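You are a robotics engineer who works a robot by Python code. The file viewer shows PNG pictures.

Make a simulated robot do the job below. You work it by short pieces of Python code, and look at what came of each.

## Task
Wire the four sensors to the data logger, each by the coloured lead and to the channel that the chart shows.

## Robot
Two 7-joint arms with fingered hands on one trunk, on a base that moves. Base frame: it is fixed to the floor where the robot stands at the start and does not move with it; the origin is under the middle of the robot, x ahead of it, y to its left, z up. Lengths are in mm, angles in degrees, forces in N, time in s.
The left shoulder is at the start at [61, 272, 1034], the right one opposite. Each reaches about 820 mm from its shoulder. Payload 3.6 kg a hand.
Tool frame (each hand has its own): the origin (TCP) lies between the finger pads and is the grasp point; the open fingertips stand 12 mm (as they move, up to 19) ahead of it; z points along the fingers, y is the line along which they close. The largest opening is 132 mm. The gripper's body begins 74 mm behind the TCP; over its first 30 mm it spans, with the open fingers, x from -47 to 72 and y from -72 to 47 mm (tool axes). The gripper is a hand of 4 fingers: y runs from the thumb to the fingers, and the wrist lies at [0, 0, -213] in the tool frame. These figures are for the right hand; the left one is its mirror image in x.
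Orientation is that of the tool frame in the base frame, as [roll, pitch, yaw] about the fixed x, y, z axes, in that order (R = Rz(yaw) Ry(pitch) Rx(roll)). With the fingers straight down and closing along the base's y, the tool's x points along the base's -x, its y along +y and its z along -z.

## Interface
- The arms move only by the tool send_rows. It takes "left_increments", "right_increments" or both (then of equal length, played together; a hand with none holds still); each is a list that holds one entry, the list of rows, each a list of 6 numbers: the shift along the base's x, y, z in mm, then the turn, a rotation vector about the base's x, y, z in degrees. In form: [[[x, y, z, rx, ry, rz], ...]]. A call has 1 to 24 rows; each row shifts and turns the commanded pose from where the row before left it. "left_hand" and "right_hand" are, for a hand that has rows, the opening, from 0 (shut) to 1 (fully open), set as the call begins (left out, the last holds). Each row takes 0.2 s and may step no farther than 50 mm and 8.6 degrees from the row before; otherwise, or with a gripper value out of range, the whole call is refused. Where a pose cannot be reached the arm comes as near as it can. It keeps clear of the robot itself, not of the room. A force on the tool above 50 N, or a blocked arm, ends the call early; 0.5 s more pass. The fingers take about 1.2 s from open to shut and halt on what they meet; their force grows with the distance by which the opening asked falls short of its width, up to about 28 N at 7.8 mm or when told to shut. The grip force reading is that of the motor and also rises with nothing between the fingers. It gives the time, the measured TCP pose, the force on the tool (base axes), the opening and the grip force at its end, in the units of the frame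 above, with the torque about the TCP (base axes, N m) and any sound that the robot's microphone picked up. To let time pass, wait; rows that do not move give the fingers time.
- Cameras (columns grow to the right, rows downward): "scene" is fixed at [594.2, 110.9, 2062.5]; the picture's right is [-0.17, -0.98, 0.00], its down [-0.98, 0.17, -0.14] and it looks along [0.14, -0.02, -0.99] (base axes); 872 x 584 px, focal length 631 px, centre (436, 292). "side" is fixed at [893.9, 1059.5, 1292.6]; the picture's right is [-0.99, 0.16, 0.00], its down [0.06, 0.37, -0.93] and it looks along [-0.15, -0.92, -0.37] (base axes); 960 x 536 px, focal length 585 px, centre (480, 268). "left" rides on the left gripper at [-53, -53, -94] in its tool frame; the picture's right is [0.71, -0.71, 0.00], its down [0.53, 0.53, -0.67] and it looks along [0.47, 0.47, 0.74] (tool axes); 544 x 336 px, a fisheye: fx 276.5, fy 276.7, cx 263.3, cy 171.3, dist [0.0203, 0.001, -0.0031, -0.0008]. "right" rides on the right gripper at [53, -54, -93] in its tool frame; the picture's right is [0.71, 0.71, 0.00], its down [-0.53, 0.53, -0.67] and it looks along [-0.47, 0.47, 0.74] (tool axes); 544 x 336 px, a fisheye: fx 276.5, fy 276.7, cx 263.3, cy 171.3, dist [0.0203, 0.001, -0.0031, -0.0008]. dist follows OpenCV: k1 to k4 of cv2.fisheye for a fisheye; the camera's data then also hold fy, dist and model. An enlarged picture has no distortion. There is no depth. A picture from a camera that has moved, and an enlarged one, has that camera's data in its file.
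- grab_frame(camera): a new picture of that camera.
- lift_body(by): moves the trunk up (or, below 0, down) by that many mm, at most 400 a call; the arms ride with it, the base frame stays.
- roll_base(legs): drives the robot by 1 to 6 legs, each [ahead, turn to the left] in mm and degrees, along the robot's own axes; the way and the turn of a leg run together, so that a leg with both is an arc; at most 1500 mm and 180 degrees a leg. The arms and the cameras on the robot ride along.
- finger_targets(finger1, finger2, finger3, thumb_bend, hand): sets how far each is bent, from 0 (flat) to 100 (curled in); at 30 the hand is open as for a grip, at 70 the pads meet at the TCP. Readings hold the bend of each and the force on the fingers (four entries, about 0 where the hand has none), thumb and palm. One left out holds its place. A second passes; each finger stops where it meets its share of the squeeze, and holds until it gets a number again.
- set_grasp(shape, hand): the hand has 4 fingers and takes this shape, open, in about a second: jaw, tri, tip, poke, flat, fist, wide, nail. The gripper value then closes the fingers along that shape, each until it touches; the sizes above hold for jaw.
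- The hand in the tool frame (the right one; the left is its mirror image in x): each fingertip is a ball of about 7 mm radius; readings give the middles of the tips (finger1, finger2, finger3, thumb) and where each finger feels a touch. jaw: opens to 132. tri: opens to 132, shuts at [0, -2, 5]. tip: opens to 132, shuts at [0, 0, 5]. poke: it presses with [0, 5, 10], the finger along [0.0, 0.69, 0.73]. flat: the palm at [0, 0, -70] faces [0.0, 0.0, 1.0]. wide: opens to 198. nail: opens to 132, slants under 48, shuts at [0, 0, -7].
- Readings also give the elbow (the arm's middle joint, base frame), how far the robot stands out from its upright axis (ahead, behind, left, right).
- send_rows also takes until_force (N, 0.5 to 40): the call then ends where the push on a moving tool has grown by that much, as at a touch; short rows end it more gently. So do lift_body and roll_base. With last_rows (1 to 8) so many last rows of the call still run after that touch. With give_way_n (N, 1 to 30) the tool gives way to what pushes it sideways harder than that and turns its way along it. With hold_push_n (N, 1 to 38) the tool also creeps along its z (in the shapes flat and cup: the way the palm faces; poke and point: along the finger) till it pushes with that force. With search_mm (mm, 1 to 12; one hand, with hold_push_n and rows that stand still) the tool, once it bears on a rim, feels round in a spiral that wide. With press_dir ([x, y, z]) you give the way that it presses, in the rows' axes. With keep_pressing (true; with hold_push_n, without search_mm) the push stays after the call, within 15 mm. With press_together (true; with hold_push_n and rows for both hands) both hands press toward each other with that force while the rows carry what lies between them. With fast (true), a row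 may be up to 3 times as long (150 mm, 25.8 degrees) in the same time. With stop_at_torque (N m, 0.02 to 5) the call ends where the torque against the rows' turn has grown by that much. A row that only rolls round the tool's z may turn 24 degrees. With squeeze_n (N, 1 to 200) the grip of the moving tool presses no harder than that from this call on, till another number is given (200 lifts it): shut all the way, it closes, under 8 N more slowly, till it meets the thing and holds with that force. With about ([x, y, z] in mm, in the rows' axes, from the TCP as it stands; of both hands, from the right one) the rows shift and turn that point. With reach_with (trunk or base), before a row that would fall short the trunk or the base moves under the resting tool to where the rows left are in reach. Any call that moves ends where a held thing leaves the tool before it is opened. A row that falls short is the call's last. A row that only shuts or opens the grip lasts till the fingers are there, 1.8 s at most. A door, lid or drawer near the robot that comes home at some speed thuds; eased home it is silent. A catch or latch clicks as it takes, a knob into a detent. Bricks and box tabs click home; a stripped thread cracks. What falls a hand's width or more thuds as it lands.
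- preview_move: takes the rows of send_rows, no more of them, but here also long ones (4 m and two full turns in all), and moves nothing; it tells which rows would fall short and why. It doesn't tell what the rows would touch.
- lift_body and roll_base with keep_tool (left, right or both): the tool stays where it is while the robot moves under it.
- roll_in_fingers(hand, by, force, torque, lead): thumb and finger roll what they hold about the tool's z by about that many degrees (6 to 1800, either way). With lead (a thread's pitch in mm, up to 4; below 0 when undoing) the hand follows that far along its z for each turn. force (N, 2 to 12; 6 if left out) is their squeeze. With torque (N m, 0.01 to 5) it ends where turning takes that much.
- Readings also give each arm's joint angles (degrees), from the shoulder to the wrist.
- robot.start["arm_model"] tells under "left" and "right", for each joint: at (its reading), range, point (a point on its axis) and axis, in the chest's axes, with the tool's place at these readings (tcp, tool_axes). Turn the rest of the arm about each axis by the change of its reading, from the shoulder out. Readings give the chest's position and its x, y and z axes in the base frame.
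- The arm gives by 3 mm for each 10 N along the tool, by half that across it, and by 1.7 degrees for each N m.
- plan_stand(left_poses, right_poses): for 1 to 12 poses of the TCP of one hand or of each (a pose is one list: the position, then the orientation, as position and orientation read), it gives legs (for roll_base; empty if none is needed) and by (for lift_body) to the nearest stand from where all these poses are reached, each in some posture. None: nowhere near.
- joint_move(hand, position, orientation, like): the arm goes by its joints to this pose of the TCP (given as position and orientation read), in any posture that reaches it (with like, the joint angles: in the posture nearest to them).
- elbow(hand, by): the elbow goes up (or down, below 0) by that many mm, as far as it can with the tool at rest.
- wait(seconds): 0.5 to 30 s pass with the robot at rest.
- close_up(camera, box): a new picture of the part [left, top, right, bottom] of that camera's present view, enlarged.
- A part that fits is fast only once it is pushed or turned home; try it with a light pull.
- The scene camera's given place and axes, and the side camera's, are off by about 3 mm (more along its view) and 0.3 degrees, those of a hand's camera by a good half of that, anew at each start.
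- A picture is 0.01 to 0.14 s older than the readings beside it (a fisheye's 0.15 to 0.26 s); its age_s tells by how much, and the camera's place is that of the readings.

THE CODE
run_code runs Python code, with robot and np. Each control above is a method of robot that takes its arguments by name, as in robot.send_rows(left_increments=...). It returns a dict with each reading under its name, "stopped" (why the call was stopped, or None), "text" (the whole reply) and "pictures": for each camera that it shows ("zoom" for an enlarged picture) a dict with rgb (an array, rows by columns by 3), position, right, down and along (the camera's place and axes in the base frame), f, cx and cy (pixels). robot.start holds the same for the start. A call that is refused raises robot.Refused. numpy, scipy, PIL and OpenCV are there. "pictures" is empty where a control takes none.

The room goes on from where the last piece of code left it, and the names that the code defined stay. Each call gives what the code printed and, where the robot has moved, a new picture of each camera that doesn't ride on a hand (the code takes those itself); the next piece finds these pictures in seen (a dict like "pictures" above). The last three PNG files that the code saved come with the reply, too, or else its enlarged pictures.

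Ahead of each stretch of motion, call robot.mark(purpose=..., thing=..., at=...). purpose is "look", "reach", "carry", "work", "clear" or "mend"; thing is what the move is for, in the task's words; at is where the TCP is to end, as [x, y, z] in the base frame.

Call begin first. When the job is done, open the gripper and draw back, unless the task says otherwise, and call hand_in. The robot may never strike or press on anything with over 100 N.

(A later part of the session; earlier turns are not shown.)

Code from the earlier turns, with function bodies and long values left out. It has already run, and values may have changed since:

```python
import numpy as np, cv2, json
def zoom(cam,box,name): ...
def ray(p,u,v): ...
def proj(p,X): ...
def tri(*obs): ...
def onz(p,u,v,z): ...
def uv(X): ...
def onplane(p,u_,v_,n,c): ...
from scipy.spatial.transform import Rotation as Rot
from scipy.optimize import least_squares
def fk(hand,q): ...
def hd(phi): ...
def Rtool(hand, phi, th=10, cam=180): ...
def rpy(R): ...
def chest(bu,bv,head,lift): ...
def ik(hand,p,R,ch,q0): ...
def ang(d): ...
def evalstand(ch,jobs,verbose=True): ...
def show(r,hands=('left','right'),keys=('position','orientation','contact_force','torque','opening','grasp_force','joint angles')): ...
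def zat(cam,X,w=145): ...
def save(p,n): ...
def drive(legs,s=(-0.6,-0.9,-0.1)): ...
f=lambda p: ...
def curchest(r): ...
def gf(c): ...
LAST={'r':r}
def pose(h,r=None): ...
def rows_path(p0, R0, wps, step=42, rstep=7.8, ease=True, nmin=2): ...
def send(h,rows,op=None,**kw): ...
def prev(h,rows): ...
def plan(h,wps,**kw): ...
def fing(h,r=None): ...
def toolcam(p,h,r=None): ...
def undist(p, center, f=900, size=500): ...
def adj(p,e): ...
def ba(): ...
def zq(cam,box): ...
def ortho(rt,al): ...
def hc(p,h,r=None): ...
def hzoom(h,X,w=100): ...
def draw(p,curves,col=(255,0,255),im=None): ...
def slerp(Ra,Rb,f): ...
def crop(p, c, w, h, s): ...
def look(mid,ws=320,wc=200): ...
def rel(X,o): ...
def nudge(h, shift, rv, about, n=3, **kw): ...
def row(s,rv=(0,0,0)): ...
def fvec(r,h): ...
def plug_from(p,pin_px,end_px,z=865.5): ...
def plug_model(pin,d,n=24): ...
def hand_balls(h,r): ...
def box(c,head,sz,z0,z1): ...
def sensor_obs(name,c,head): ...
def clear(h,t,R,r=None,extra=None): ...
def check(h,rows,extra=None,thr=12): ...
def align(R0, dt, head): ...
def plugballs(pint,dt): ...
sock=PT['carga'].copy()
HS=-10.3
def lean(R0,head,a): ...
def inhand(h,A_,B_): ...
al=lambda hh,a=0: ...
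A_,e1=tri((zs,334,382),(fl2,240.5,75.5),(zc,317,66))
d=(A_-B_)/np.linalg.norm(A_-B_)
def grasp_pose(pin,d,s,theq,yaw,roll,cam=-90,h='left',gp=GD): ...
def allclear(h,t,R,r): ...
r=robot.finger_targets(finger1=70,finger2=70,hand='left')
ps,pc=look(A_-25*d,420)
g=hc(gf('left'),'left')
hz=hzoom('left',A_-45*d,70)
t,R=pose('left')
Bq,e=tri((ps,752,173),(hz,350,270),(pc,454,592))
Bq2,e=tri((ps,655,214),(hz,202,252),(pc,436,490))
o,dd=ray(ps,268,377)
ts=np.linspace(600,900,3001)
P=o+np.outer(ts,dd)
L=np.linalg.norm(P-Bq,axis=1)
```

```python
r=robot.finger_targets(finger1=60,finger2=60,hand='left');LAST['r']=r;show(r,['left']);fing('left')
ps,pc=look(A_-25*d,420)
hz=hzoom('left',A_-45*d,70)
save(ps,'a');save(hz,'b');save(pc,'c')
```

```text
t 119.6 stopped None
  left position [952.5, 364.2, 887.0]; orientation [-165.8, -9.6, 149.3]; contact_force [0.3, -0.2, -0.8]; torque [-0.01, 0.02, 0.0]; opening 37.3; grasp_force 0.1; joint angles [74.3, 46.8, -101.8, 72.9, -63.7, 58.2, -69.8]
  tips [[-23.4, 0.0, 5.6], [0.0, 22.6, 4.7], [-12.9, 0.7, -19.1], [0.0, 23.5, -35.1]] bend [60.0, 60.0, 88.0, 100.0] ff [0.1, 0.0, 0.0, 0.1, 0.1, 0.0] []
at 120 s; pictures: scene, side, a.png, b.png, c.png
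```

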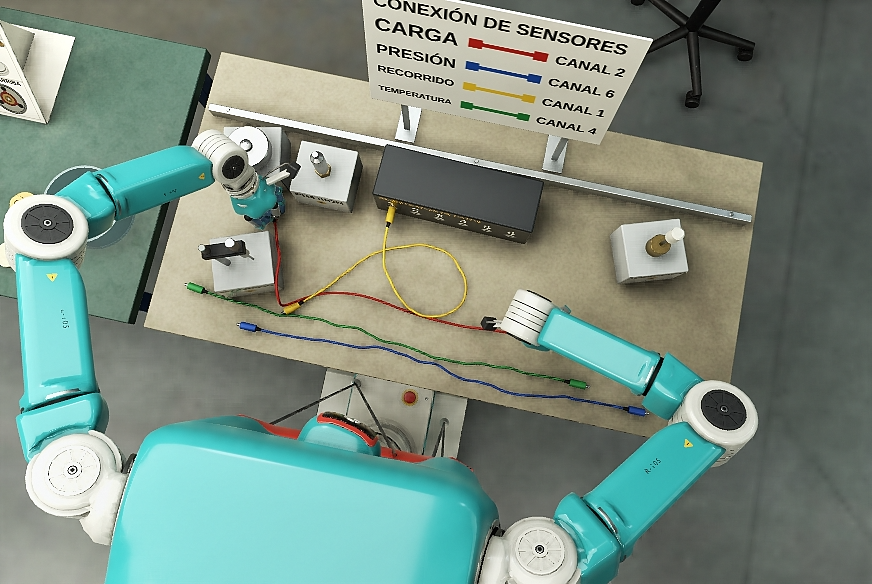

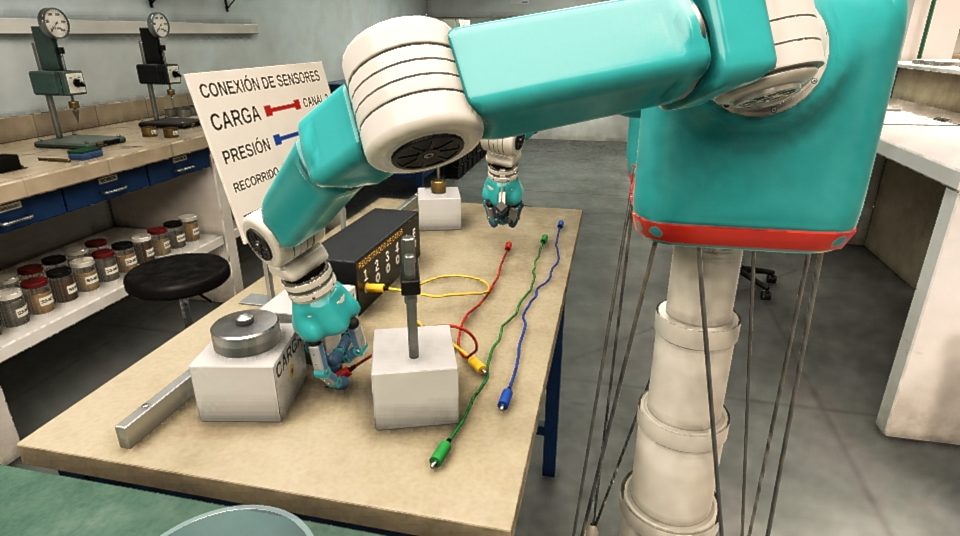

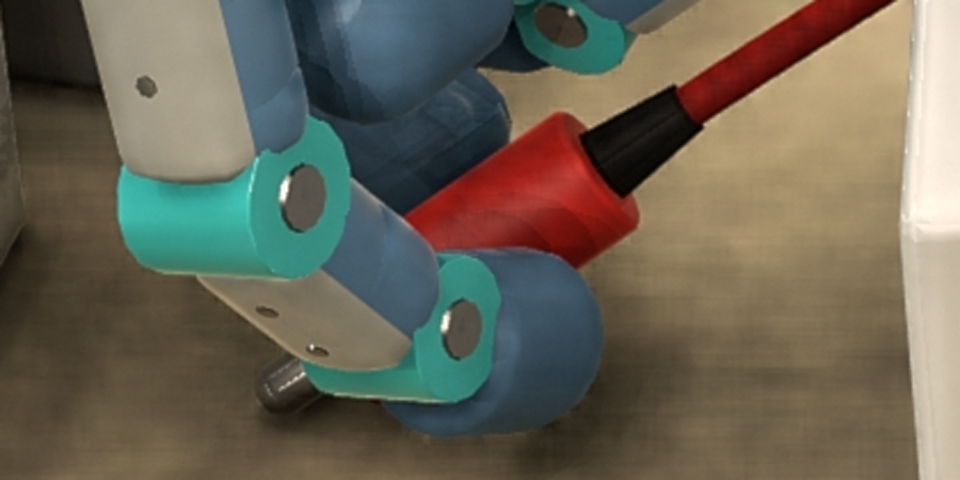

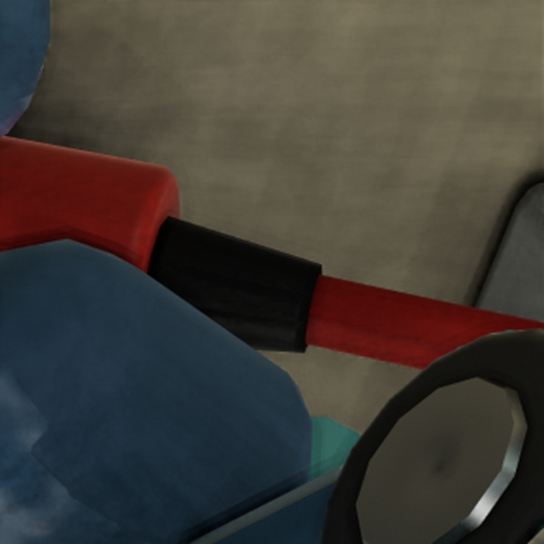

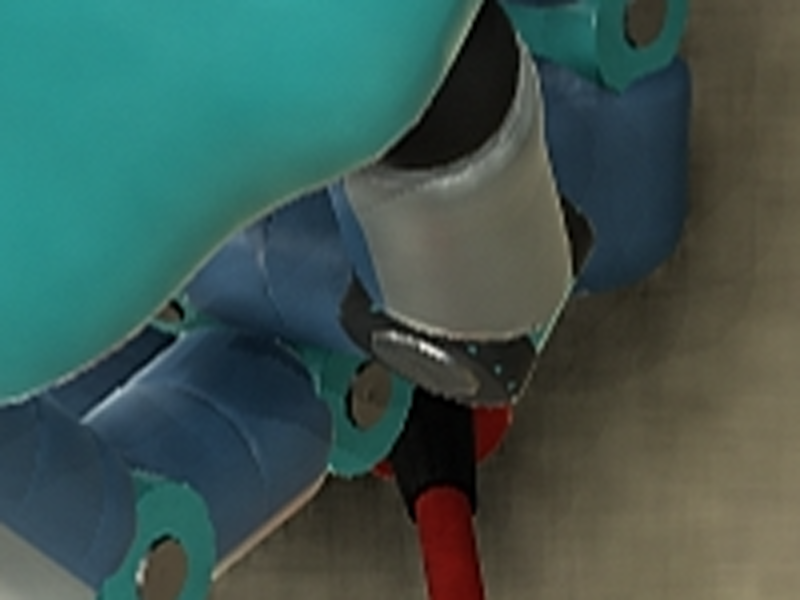

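```python
B_,e=tri((ps,688,106),(hz,313,307),(pc,442,500));print(B_,e)
o,dd=ray(ps,257,400)
ts=np.linspace(600,900,3001);P=o+np.outer(ts,dd);L=np.linalg.norm(P-B_,axis=1)
sol=[P[i] for i in np.where(np.diff(np.sign(L-49.5)))[0]]
for p_ in sol: print(p_.round(1), ang(p_-B_).round(1), np.degrees(np.arcsin((p_-B_)[2]/49.5)).round(1))
A_=onz(ps,257,400,860.3);print(A_,np.linalg.norm(A_-B_));d=(A_-B_)/np.linalg.norm(A_-B_);print(ang(d),np.degrees(np.arcsin(d[2])))
t,R=pose('left')
for s in (25,29,31,33,35): print(s,(R.T@(A_-s*d-t)).round(1))
for s,gz in [(31,4),(31,3),(32,3),(33,3),(30,3)]:
    tt=A_-s*d-R@np.array([-8.3,8.3,gz])
    print(s,gz,(tt-t).round(1),allclear('left',tt,R,r),[ (tt+R@np.array(q)).round(1)[2] for q in ([-23.4,0,5.6],[0,22.6,4.7],[-15,0,9],[0,17,11])])
print(allclear('left',t,R,r))
```

```text
[943.6 363.9 883.6] [0.4, 0.5, 0.2]
[982.9 392.  872.8] 35.6 -12.6
[985.9 369.9 858.7] 8.0 -30.2
[985.6 372.4 860.3] 48.77642873355944
11.441043868767421 -28.53462427907339
25 [-10.3  12.2  10.6]
29 [-7.5  9.5  9.7]
31 [-6.   8.2  9.3]
33 [-4.6  6.9  8.9]
35 [-3.1  5.6  8.5]
31 4 [-3.4  0.4 -4.7] {'rec': 2.0, 'carga': 3.4, 'disc': 13.9, 'col': 3.8} [np.float64(873.1), np.float64(872.4), np.float64(871.2), np.float64(867.7)]
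31 3 [-3.7  0.3 -5.6] {'rec': 1.7, 'carga': 3.7, 'disc': 13.9, 'col': 3.7} [np.float64(872.1), np.float64(871.4), np.float64(870.3), np.float64(866.7)]
32 3 [-4.5  0.1 -5.2] {'rec': 0.8, 'carga': 4.5, 'disc': 14.8, 'col': 3.5} [np.float64(872.6), np.float64(871.9), np.float64(870.7), np.float64(867.2)]
33 3 [-5.4 -0.1 -4.7] {'rec': -0.0, 'carga': 5.3, 'col': 3.4} [np.float64(873.1), np.float64(872.4), np.float64(871.2), np.float64(867.7)]
30 3 [-2.8  0.4 -6.1] {'rec': 2.6, 'carga': 2.9, 'disc': 13.1, 'col': 3.8} [np.float64(871.6), np.float64(870.9), np.float64(869.8), np.float64(866.3)]
{'rec': 5.4, 'carga': 0.0, 'disc': 12.0, 'col': 3.6}
at 120 s; pictures: none, as the robot has not moved
```

```python
r=send('left',[row((-1.7,0.2,-2.6)),row((-1.6,0.2,-2.6))],until_force=4);show(r,['left'])
t,R=pose('left');print((R.T@(A_-31*d-t)).round(1))
r=robot.finger_targets(finger1=70,finger2=70,hand='left');LAST['r']=r;show(r,['left']);fing('left')
ps,pc=look(A_-25*d,420)
hz=hzoom('left',A_-45*d,70)
save(ps,'a');save(hz,'b');save(pc,'c')
t,R=pose('left')
for tp in r['left_fingertips'][:2]: print('tip',(t+R@np.array(tp)).round(1))
for tp in r['left_touch'][:2]: print('touch',(t+R@np.array(tp)).round(1))
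```

```text
t 120.5 stopped None
  left position [947.6, 365.3, 883.1]; orientation [-165.8, -9.6, 149.3]; contact_force [-0.7, 0.7, -0.3]; torque [0.04, -0.01, 0.0]; opening 37.8; grasp_force 0.1; joint angles [73.9, 46.6, -102.0, 73.2, -64.1, 57.5, -69.5]
[-10.1   8.6   4.4]
t 121.8 stopped None
  left position [947.8, 365.4, 883.2]; orientation [-165.8, -9.6, 149.3]; contact_force [0.0, 0.6, -0.5]; torque [0.02, 0.01, 0.04]; opening 32.8; grasp_force 2.7; joint angles [73.9, 46.6, -102.0, 73.2, -64.1, 57.5, -69.5]
  tips [[-7.8, -0.4, 5.9], [-0.3, 11.6, 7.7], [-12.0, -0.2, -19.0], [0.2, 22.5, -35.5]] bend [70.0, 66.0, 88.0, 100.0] ff [2.6, 1.8, 0.9, 0.0, 0.0, 0.1] [('left_touch', [[-8.5, 3.7, -1.4], [-2.5, 14.2, -0.5], [5.3, 0.8, -12.2], None])]
tip [952.7 360.4 876.4]
tip [951.4 374.2 873. ]
touch [957.1 364.5 882.2]
touch [956.6 376.3 879.8]
at 122 s; pictures: scene, side, a.png, b.png, c.png
```

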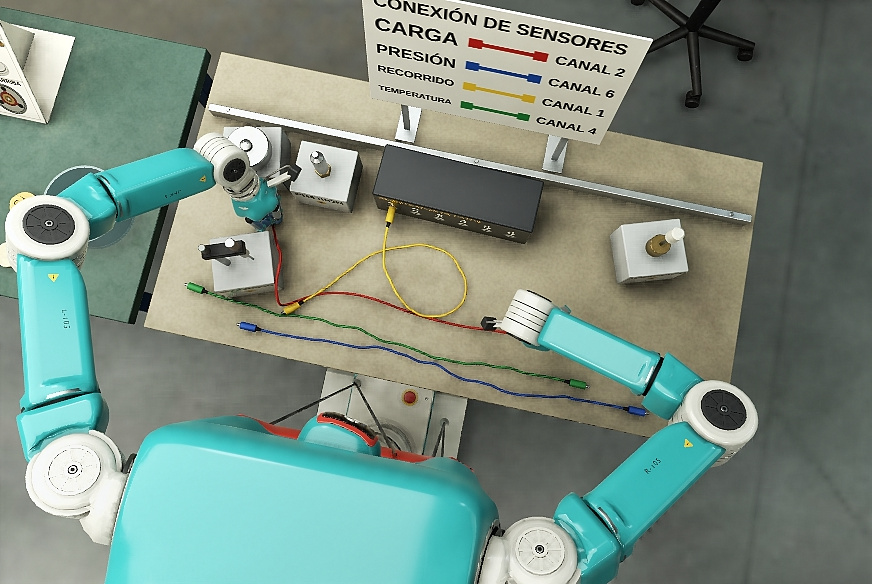

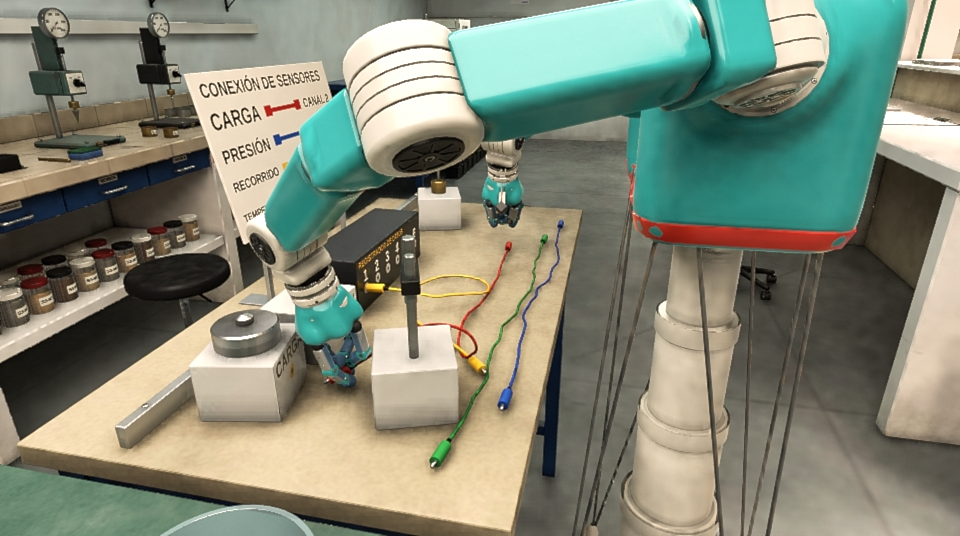

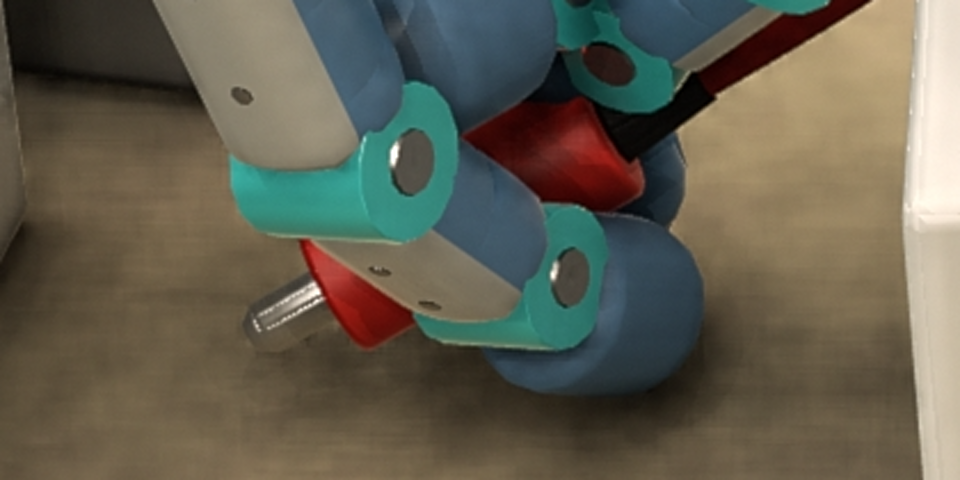

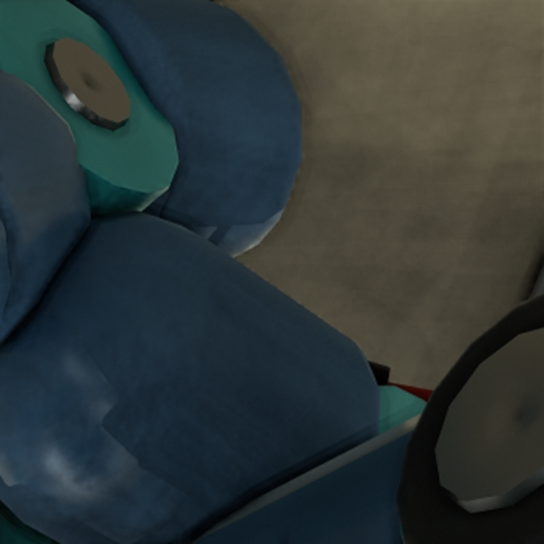

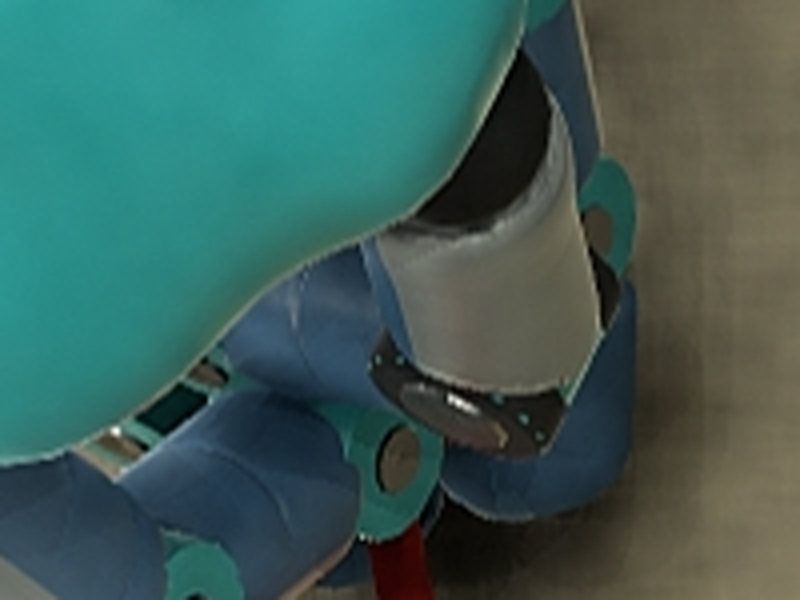

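```python
r=robot.finger_targets(finger1=61,finger2=61,finger3=83,hand='left');LAST['r']=r;show(r,['left']);fing('left')
ps,pc=look(A_-25*d,420)
hz=hzoom('left',A_-40*d,110)
save(ps,'a');save(hz,'b')
```

```text
t 123.2 stopped None
  left position [947.7, 365.4, 883.2]; orientation [-165.8, -9.6, 149.3]; contact_force [0.2, -0.2, 0.4]; torque [0.02, 0.03, -0.03]; opening 34.3; grasp_force 0.0; joint angles [73.9, 46.6, -102.0, 73.2, -64.1, 57.5, -69.5]
  tips [[-19.7, -0.2, 6.5], [-0.4, 22.9, 6.9], [-10.3, 0.1, -12.1], [0.5, 23.7, -33.5]] bend [62.0, 60.0, 83.0, 100.0] ff [0.0, 0.0, 0.0, 0.0, 0.0, 0.1] []
at 123 s; pictures: scene, side, a.png, b.png
```

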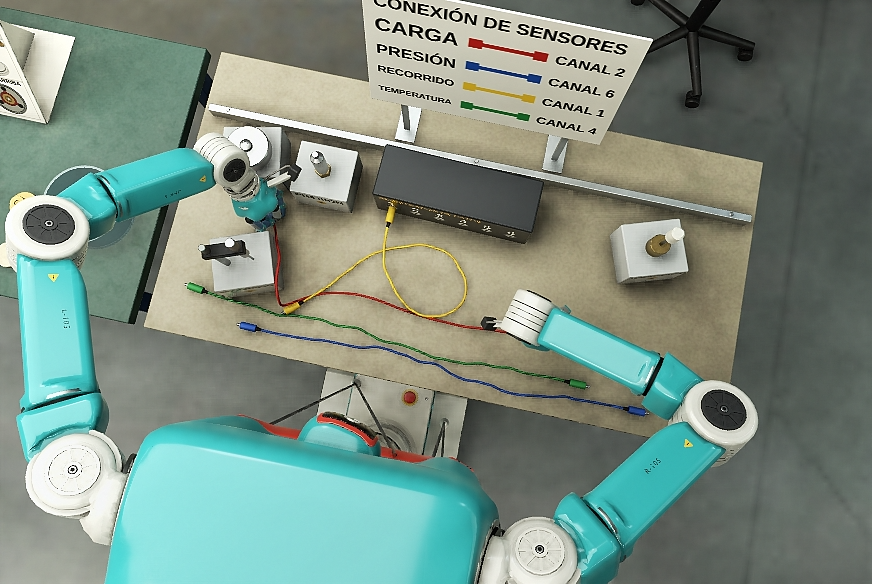

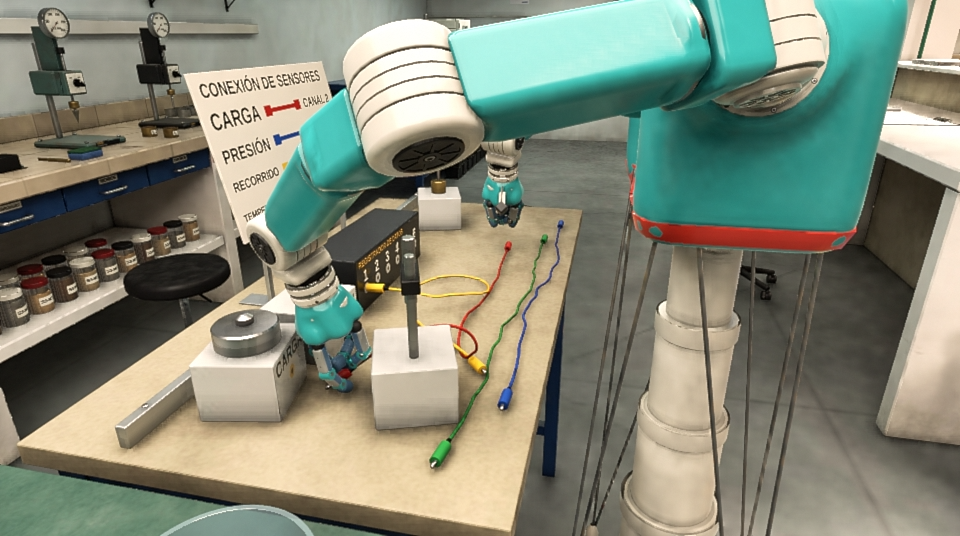

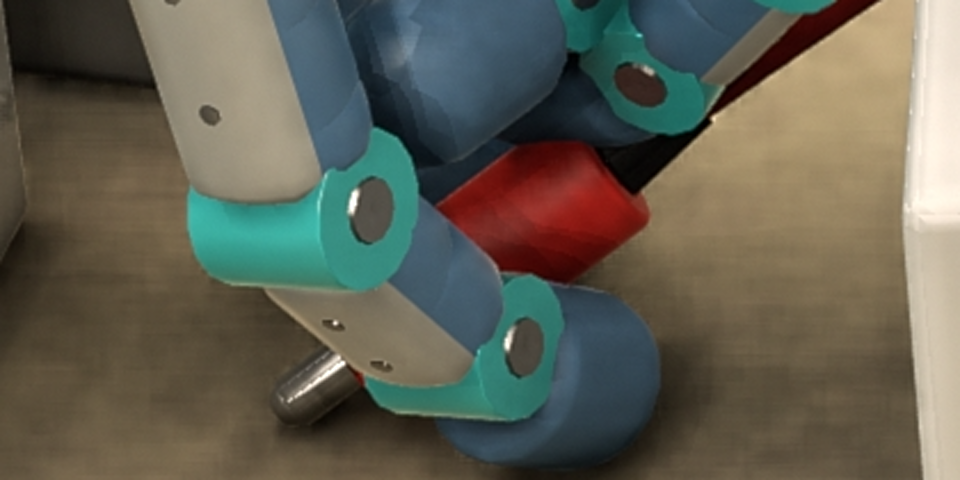

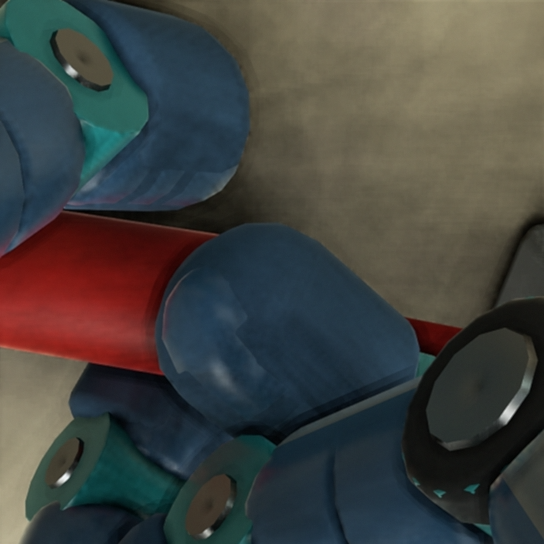

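```python
r=robot.finger_targets(finger1=70,finger2=70,hand='left');LAST['r']=r;show(r,['left']);fing('left')
ps,pc=look(A_-25*d,420)
hz=hzoom('left',A_-40*d,110)
save(ps,'a');save(hz,'b');save(pc,'c')
t,R=pose('left')
for tp in r['left_fingertips'][:2]: print('tip',(t+R@np.array(tp)).round(1))
for tp in r['left_touch'][:3]: 
    if tp is not None: print('touch',(t+R@np.array(tp)).round(1))
```

```text
t 124.2 stopped None
  left position [947.8, 365.4, 883.3]; orientation [-165.8, -9.6, 149.3]; contact_force [0.0, -0.4, 0.0]; torque [0.02, -0.01, 0.01]; opening 34.2; grasp_force 4.6; joint angles [73.9, 46.6, -102.0, 73.2, -64.1, 57.5, -69.5]
  tips [[-13.0, 0.4, 9.0], [-0.1, 14.2, 8.7], [-10.3, 0.1, -12.1], [0.2, 23.4, -32.7]] bend [64.0, 63.0, 83.0, 100.0] ff [5.2, 4.9, 0.0, 0.1, 0.0, 0.0] [('left_touch', [[-10.6, 3.5, 5.5], [-3.0, 13.3, 6.7], None, None])]
tip [956.6 358.  872.4]
tip [952.1 376.4 871.5]
touch [956.9 362.3 875.4]
touch [954.7 374.4 873.2]
at 124 s; pictures: scene, side, a.png, b.png, c.png
```

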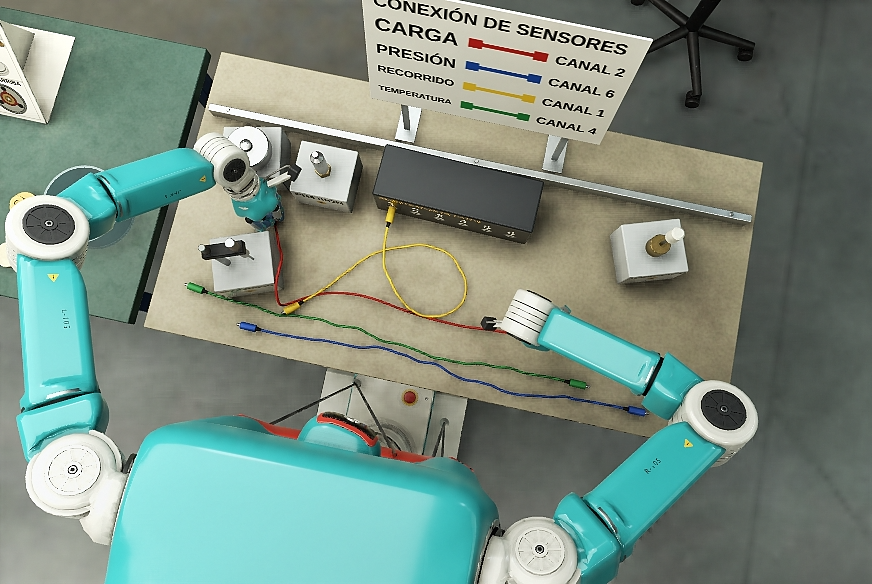

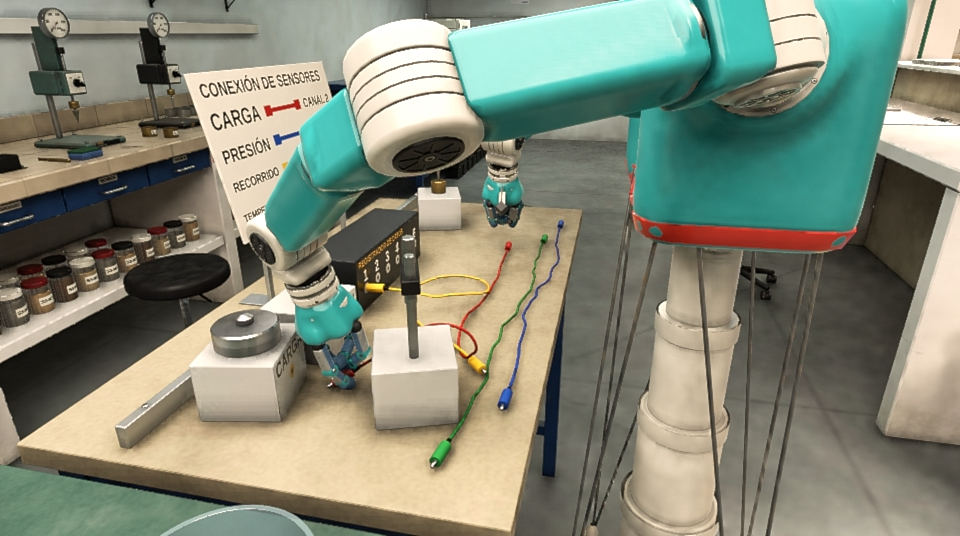

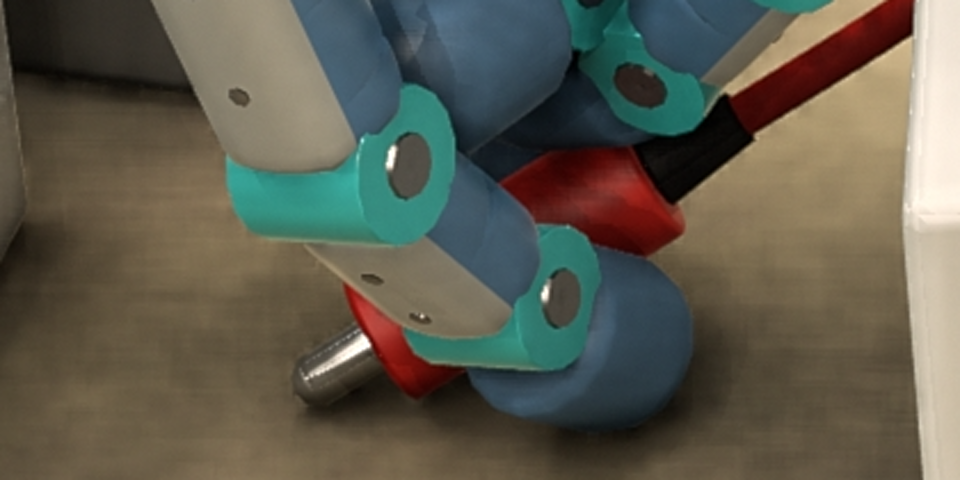

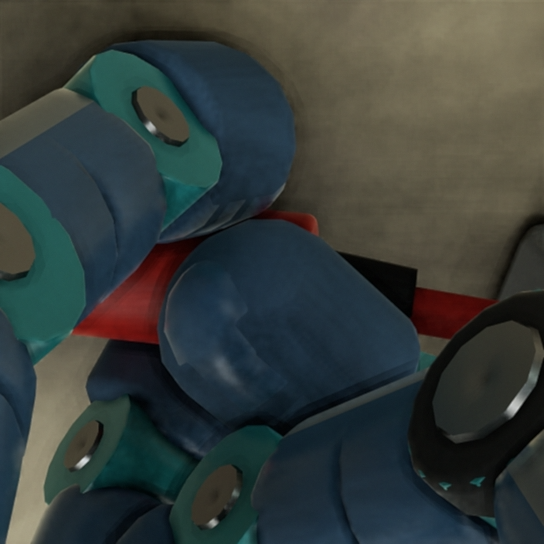

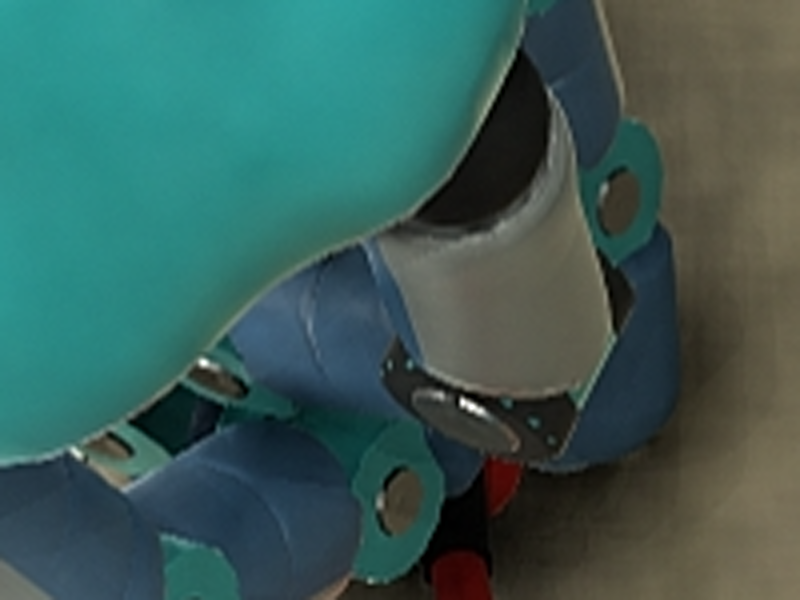

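```python
B_,e=tri((ps,742,116),(hz,415,306),(pc,458,560));print(B_,e)
o,dd=ray(ps,297,392)
ts=np.linspace(600,900,3001);P=o+np.outer(ts,dd);L=np.linalg.norm(P-B_,axis=1)
sol=[P[i] for i in np.where(np.diff(np.sign(L-49.5)))[0]]
for p_ in sol: print(p_.round(1), ang(p_-B_).round(1), np.degrees(np.arcsin((p_-B_)[2]/49.5)).round(1))
A_=onz(ps,297,392,860.5);print(A_,np.linalg.norm(A_-B_));d=(A_-B_)/np.linalg.norm(A_-B_);print(ang(d),np.degrees(np.arcsin(d[2])))
t,R=pose('left')
for s in (25,29,31,33,35): print(s,(A_-s*d).round(1),(R.T@(A_-s*d-t)).round(1))
pint,dt=inhand('left',A_,B_);print(pint,dt)
save(draw(hz,plug_model(A_,d),(0,255,255)),'b')
```

```text
[938.6 365.  882.4] [0.6, 0.8, 0.9]
[979.8 389.9 870.9] 31.2 -13.4
[982.1 373.  860.1] 10.4 -26.7
[982.  373.6 860.5] 49.36729686746073
11.208344318926539 -26.33466581304131
25 [960.  369.2 871.6] [-10.4  11.7   7.5]
29 [956.5 368.5 873.4] [-7.5  9.1  6.8]
31 [954.7 368.2 874.3] [-6.   7.8  6.5]
33 [953.  367.9 875.1] [-4.5  6.5  6.1]
35 [951.2 367.5 876. ] [-3.1  5.1  5.8]
plug len 49.4 heading 11.2 pitch -26.3
[-28.67  28.25  11.7 ] [-0.73  0.66  0.17]
at 124 s; pictures: b.png
```

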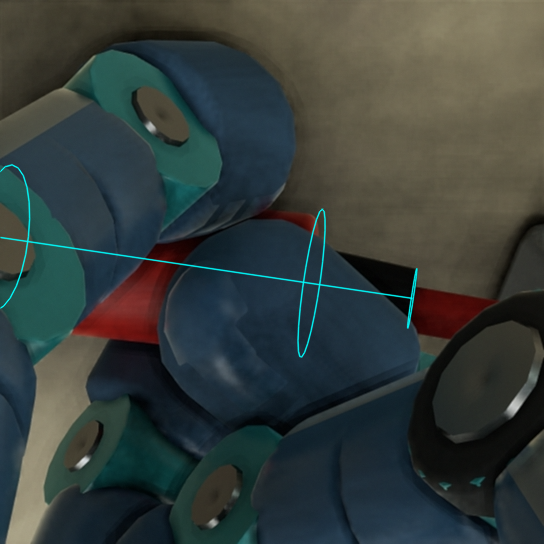

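```python
t,R=pose('left')
Rt=align(R,dt,HS)
print(Rot.from_matrix(Rt).as_euler('xyz',degrees=True).round(1), 'tool z',Rt[:,2].round(2))
for so in (4,8,12,16):
    tt=sock-so*hd(HS)-Rt@pint;print(so,tt.round(1),allclear('left',tt,Rt,r))
tt=sock-9*hd(HS)-Rt@pint
mid1=t+(tt-t)*np.array([0.3,0.2,0.55]);
wps=[(mid1,slerp(R,Rt,0.4)),(tt,Rt)]
rows=plan('left',wps,step=8,rstep=4.5)
t_,R_=t.copy(),R.copy()
for w in rows:
    t_=t_+np.array(w[:3]);R_=Rot.from_rotvec(np.radians(w[3:])).as_matrix()@R_
    print(t_.round(0),'pin',(t_+R_@pint).round(0),'end',(t_+R_@(pint-49.5*dt)).round(0),allclear('left',t_,R_,r))
print(prev('left',rows))
```

```text
[176.7  10.1 127.7] tool z [ 0.15 -0.1  -0.98]
4 [975.3 393.  902.6] {'carga': 11.5}
8 [971.4 393.7 902.6] {}
12 [967.4 394.5 902.6] {'rec': 13.9}
16 [963.5 395.2 902.6] {'rec': 9.9}
[949. 366. 885.] pin [984. 373. 864.] end [939. 366. 884.] {'rec': 1.1, 'carga': 12.2, 'col': 4.5}
[951. 367. 889.] pin [987. 373. 870.] end [942. 368. 887.] {'rec': 2.2, 'carga': 13.8, 'col': 7.2}
[953. 370. 892.] pin [991. 374. 875.] end [944. 370. 890.] {'rec': 3.9, 'carga': 14.9, 'col': 12.8}
[956. 372. 895.] pin [995. 374. 880.] end [947. 374. 892.] {'rec': 5.9}
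[959. 376. 897.] pin [999. 376. 885.] end [950. 378. 894.] {'rec': 8.3}
[962. 381. 900.] pin [1003.  379.  889.] end [954. 383. 896.] {'rec': 10.6}
[966. 387. 901.] pin [1007.  383.  894.] end [958. 389. 897.] {'rec': 13.3}
[969. 392. 902.] pin [1010.  386.  897.] end [961. 394. 898.] {}
[970. 394. 903.] pin [1012.  388.  898.] end [963. 397. 898.] {}
every row is in reach
left fingertips at the last pose, as now bent (base frame): [[980.0, 382.0, 894.0], [984.0, 402.0, 893.0], [975.0, 387.0, 914.0], [984.0, 411.0, 933.0]]
at 124 s; pictures: scene, side
```

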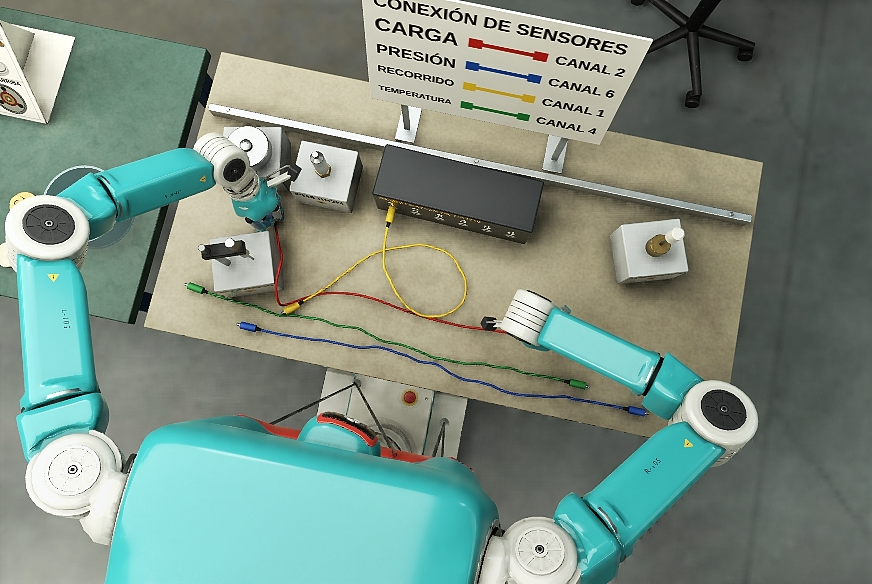

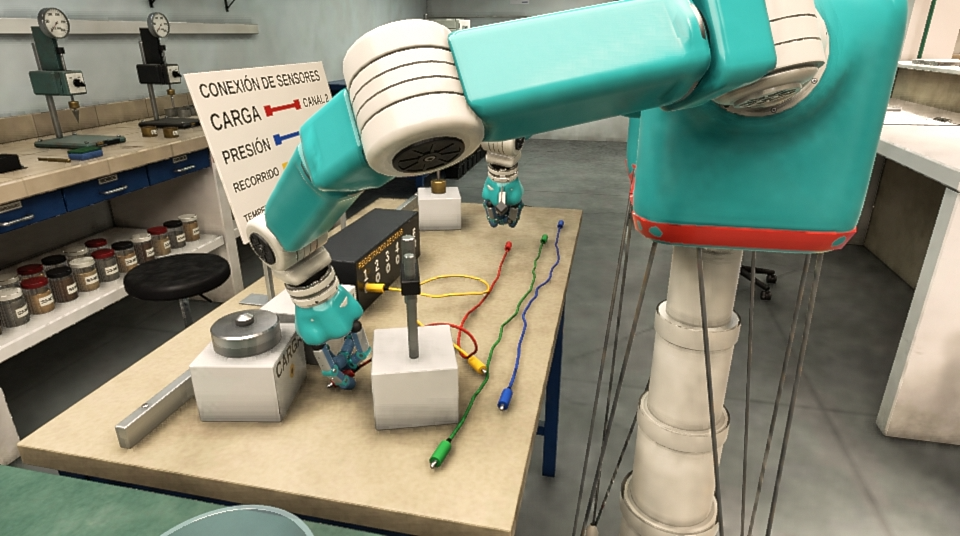

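```python
r=robot.finger_targets(finger1=73,finger2=73,hand='left');LAST['r']=r;fing('left')
ff=r['left_finger forces']
if min(ff[:2])>4 and r['left_touch'][0][2]<9:
    robot.mark(purpose='carry',thing='red lead, left plug to CARGA',at=tt.round(0).tolist())
    mid1=t+(tt-t)*np.array([0.36,0.2,0.55])
    rows=plan('left',[(mid1,slerp(R,Rt,0.35)),(tt,Rt)],step=8,rstep=4.5)
    r=send('left',rows,until_force=7);show(r,['left']);fing('left')
t,R=pose('left');Ap=t+R@pint;dp=R@dt
ps,pc=look(Ap-20*dp,480)
hz=hzoom('left',Ap-25*dp,170)
save(draw(ps,plug_model(Ap,dp)+[[sock]],(0,255,255)),'a');save(draw(hz,plug_model(Ap,dp)+[[sock]],(0,255,255)),'b');save(pc,'c')
```

```text
tips [[-13.0, 0.4, 9.0], [0.0, 14.1, 7.7], [-10.3, 0.1, -12.1], [-0.3, 22.8, -33.4]] bend [64.0, 64.0, 83.0, 100.0] ff [6.1, 5.9, 0.0, 0.1, 0.1, 0.0] [('left_touch', [[-11.8, 2.6, 5.9], [-2.8, 11.3, 6.3], None, None])]
t 127.7 stopped None
  left position [970.8, 392.5, 899.7]; orientation [177.0, 10.0, 127.6]; contact_force [-0.4, -0.3, 0.4]; torque [-0.04, 0.0, 0.03]; opening 34.0; grasp_force 7.3; joint angles [82.3, 55.0, -113.5, 96.0, -100.1, 40.6, -57.4]
  tips [[-13.7, 0.7, 7.0], [0.4, 12.4, 7.7], [-11.3, -0.3, -11.8], [-0.3, 22.8, -33.4]] bend [65.0, 66.0, 84.0, 99.0] ff [4.8, 5.5, 4.2, 0.0, 0.0, 0.1] [('left_touch', [[-10.5, 2.0, 3.2], [-3.4, 12.3, 3.1], [-7.4, 3.1, -5.9], None])]
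at 128 s; pictures: scene, side, a.png, b.png, c.png
```

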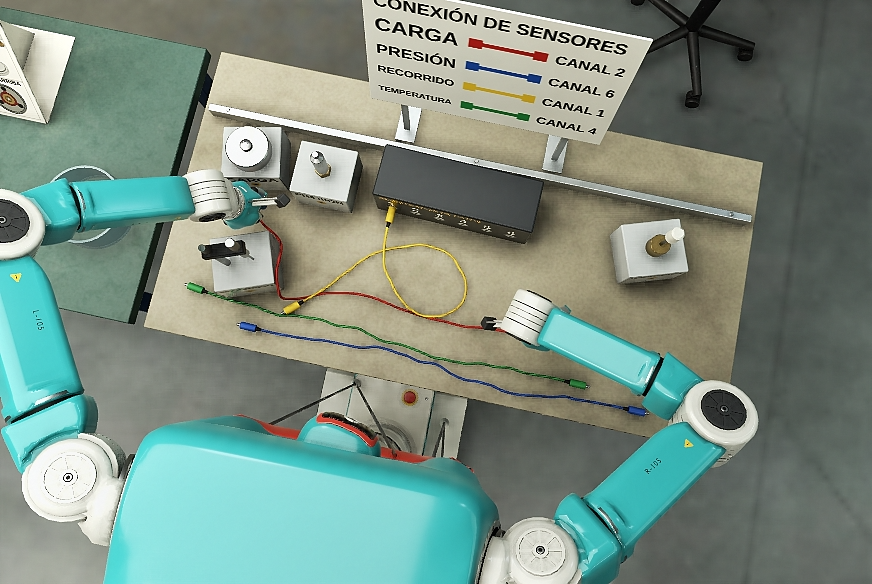

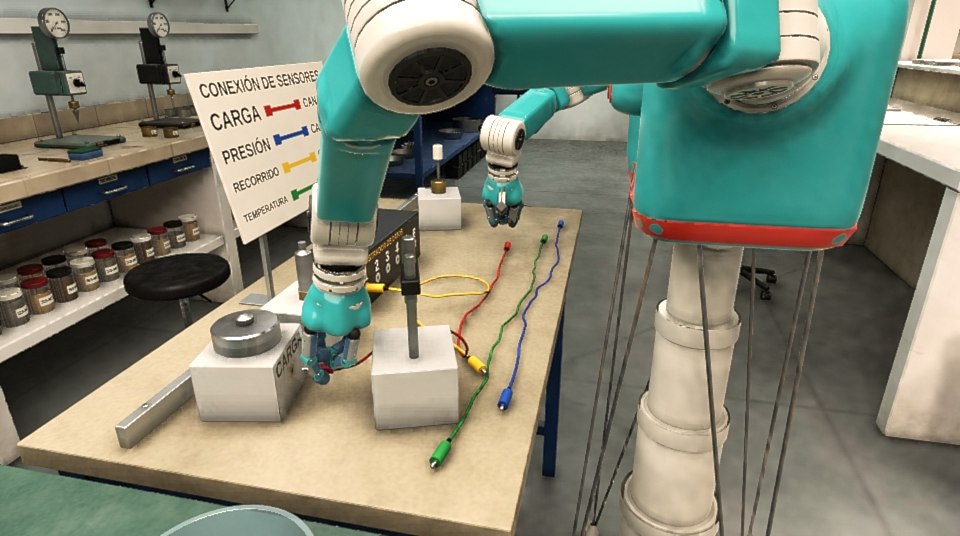

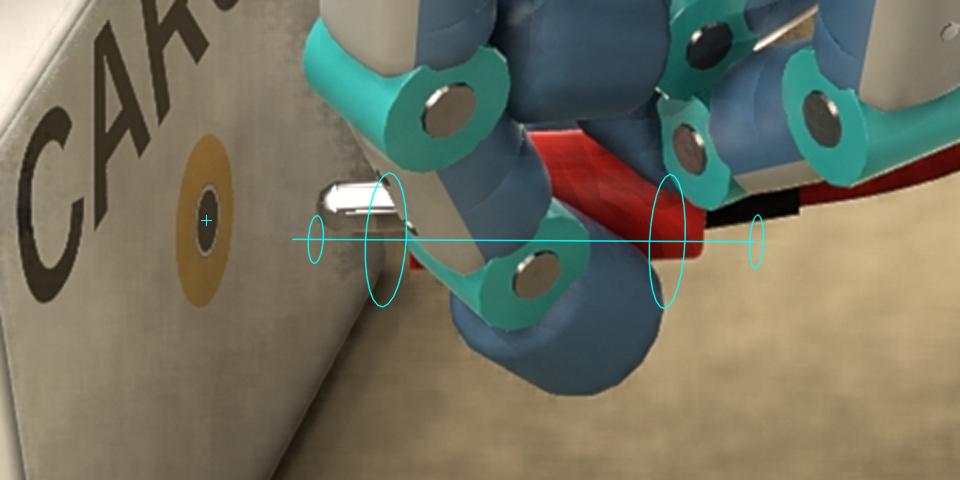

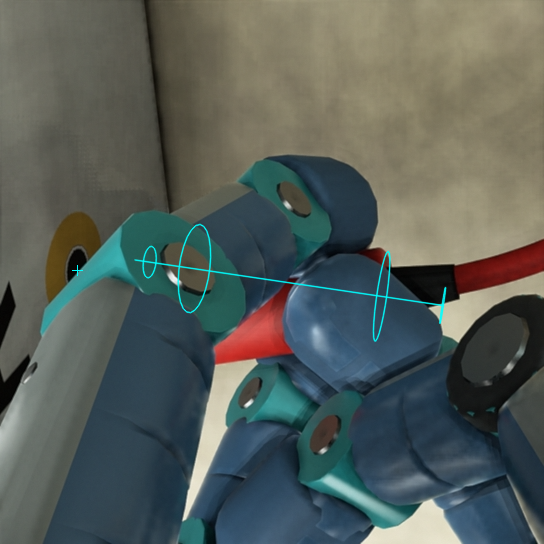

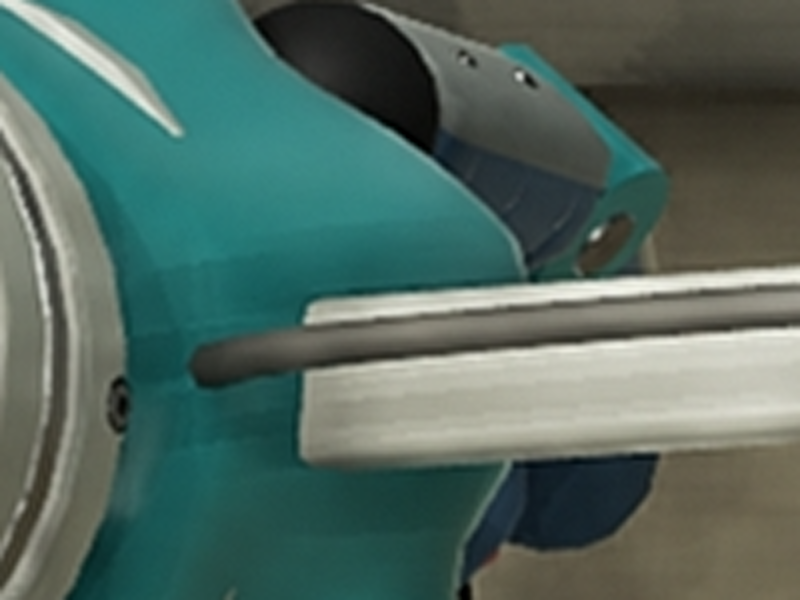

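```python
hz=hzoom('left',Ap-30*dp,100)
hz2=crop(hz,(272,272),540,400,1.75)
save(hz2,'b');save(ps,'a')
zc=zat('scene',Ap-45*dp);pc=crop(zc,proj(zc,Ap-45*dp),260,200,3.2);save(pc,'c')
```

```text
at 128 s; pictures: b.png, a.png, c.png
```

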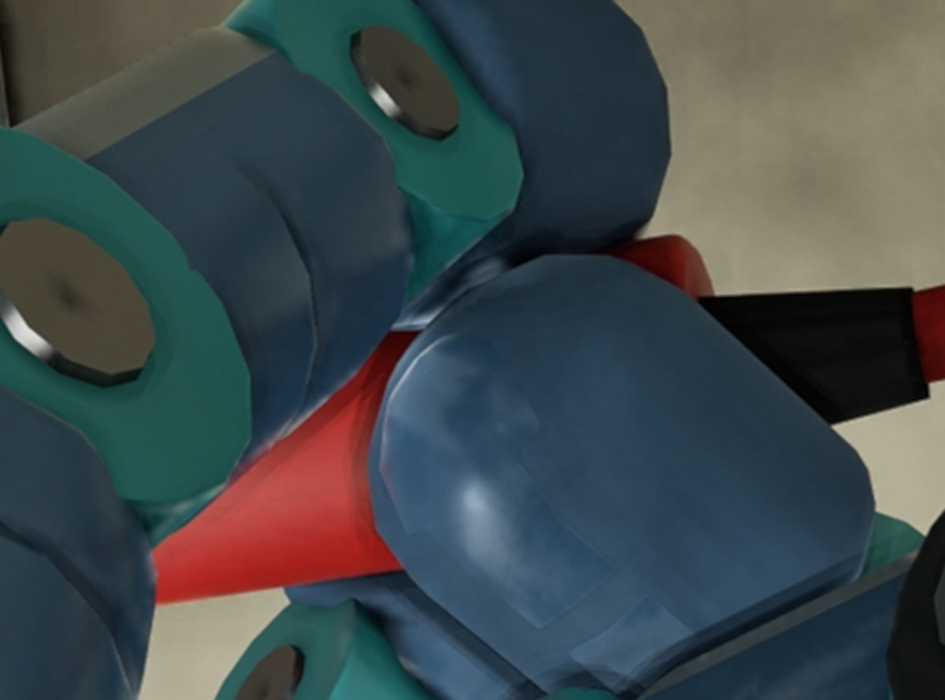

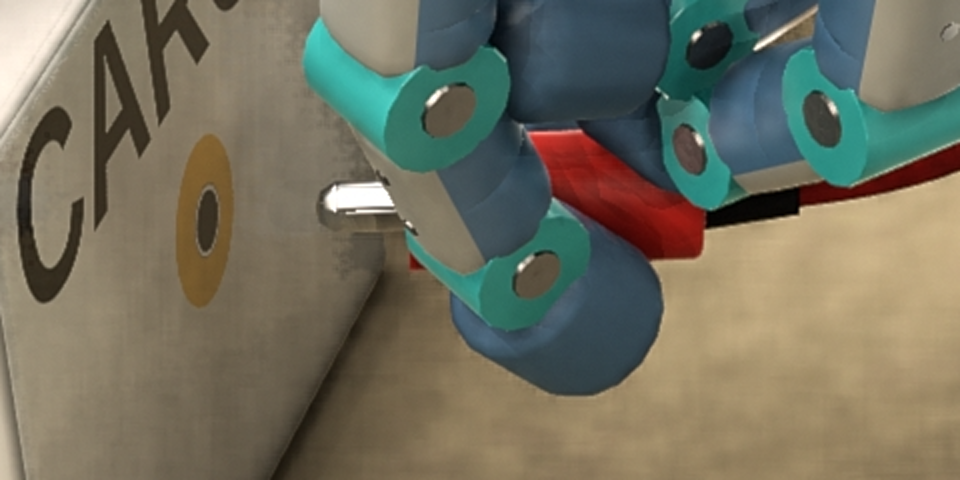

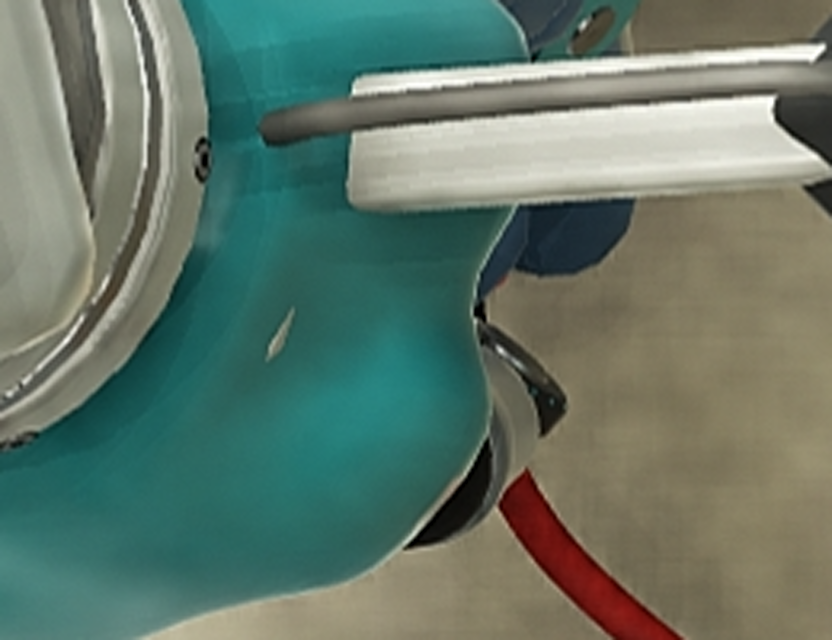

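```python
def fitplug(A0,d0,pts,sil,L=49.5):
    # pts: (pic,u,v,s): point on the axis s behind the tip; sil: (pic,u,v,r): outline point of a cylinder of radius r
    def un(x):
        dd=np.array([np.cos(x[4])*np.cos(x[3]),np.cos(x[4])*np.sin(x[3]),np.sin(x[4])]);return x[:3],dd
    PR=[(ray(p,u,v),s) for p,u,v,s in pts];SR=[(ray(p,u,v),rr) for p,u,v,rr in sil]
    def f(x):
        A,dd=un(x);o=[]
        for (oo,w),s in PR:
            X=A-s*dd-oo;o+=list(X-w*(X@w))
        for (oo,w),rr in SR:
            n=np.cross(w,dd);n/=np.linalg.norm(n);o.append(abs((A-oo)@n)-rr)
        return np.array(o)
    s=least_squares(f,np.r_[A0,np.radians(ang(d0)),np.arcsin(d0[2])])
    A,dd=un(s.x);print('pin',A.round(1),'heading',ang(dd).round(1),'pitch',np.degrees(np.arcsin(dd[2])).round(1),'res',s.fun.round(1))
    return A,dd
A_,d=fitplug(Ap+np.array([-3,4,5]),hd(0),[(ps,318,207,0),(hz2,920,343,49.5),(ps,799,189,49.5)],
  [(ps,420,268,7),(ps,680,258,7),(ps,550,131,7),(hz2,160,603,7),(hz2,395,570,7),(hz2,660,237,7),(ps,360,182,2.5),(ps,370,231,2.5)])
f_=hd(HS);l_=hd(HS+90);print('rel sock',rel(A_,sock).round(1))
save(draw(ps,plug_model(A_,d)+[[sock]],(0,255,255)),'a');save(draw(hz2,plug_model(A_,d),(0,255,255)),'b')
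pint,dt=inhand('left',A_,A_-49.5*d);print(pint,dt)
```

```text
pin [1008.4  393.8  902.7] heading 5.1 pitch 6.0 res [ 0.7  0.1  0.1 -1.1  0.1 -0.1  0.4 -0.1  0.2 -0.3 -0.1 -0.  -0.  -0.1 -0.2 -0.1  0.2]
rel sock [-13.2   5.3   4.9]
plug len 49.5 heading 5.1 pitch 6.0
[-22.07  30.48   2.4 ] [-0.54  0.84  0.03]
at 128 s; pictures: a.png, b.png
```

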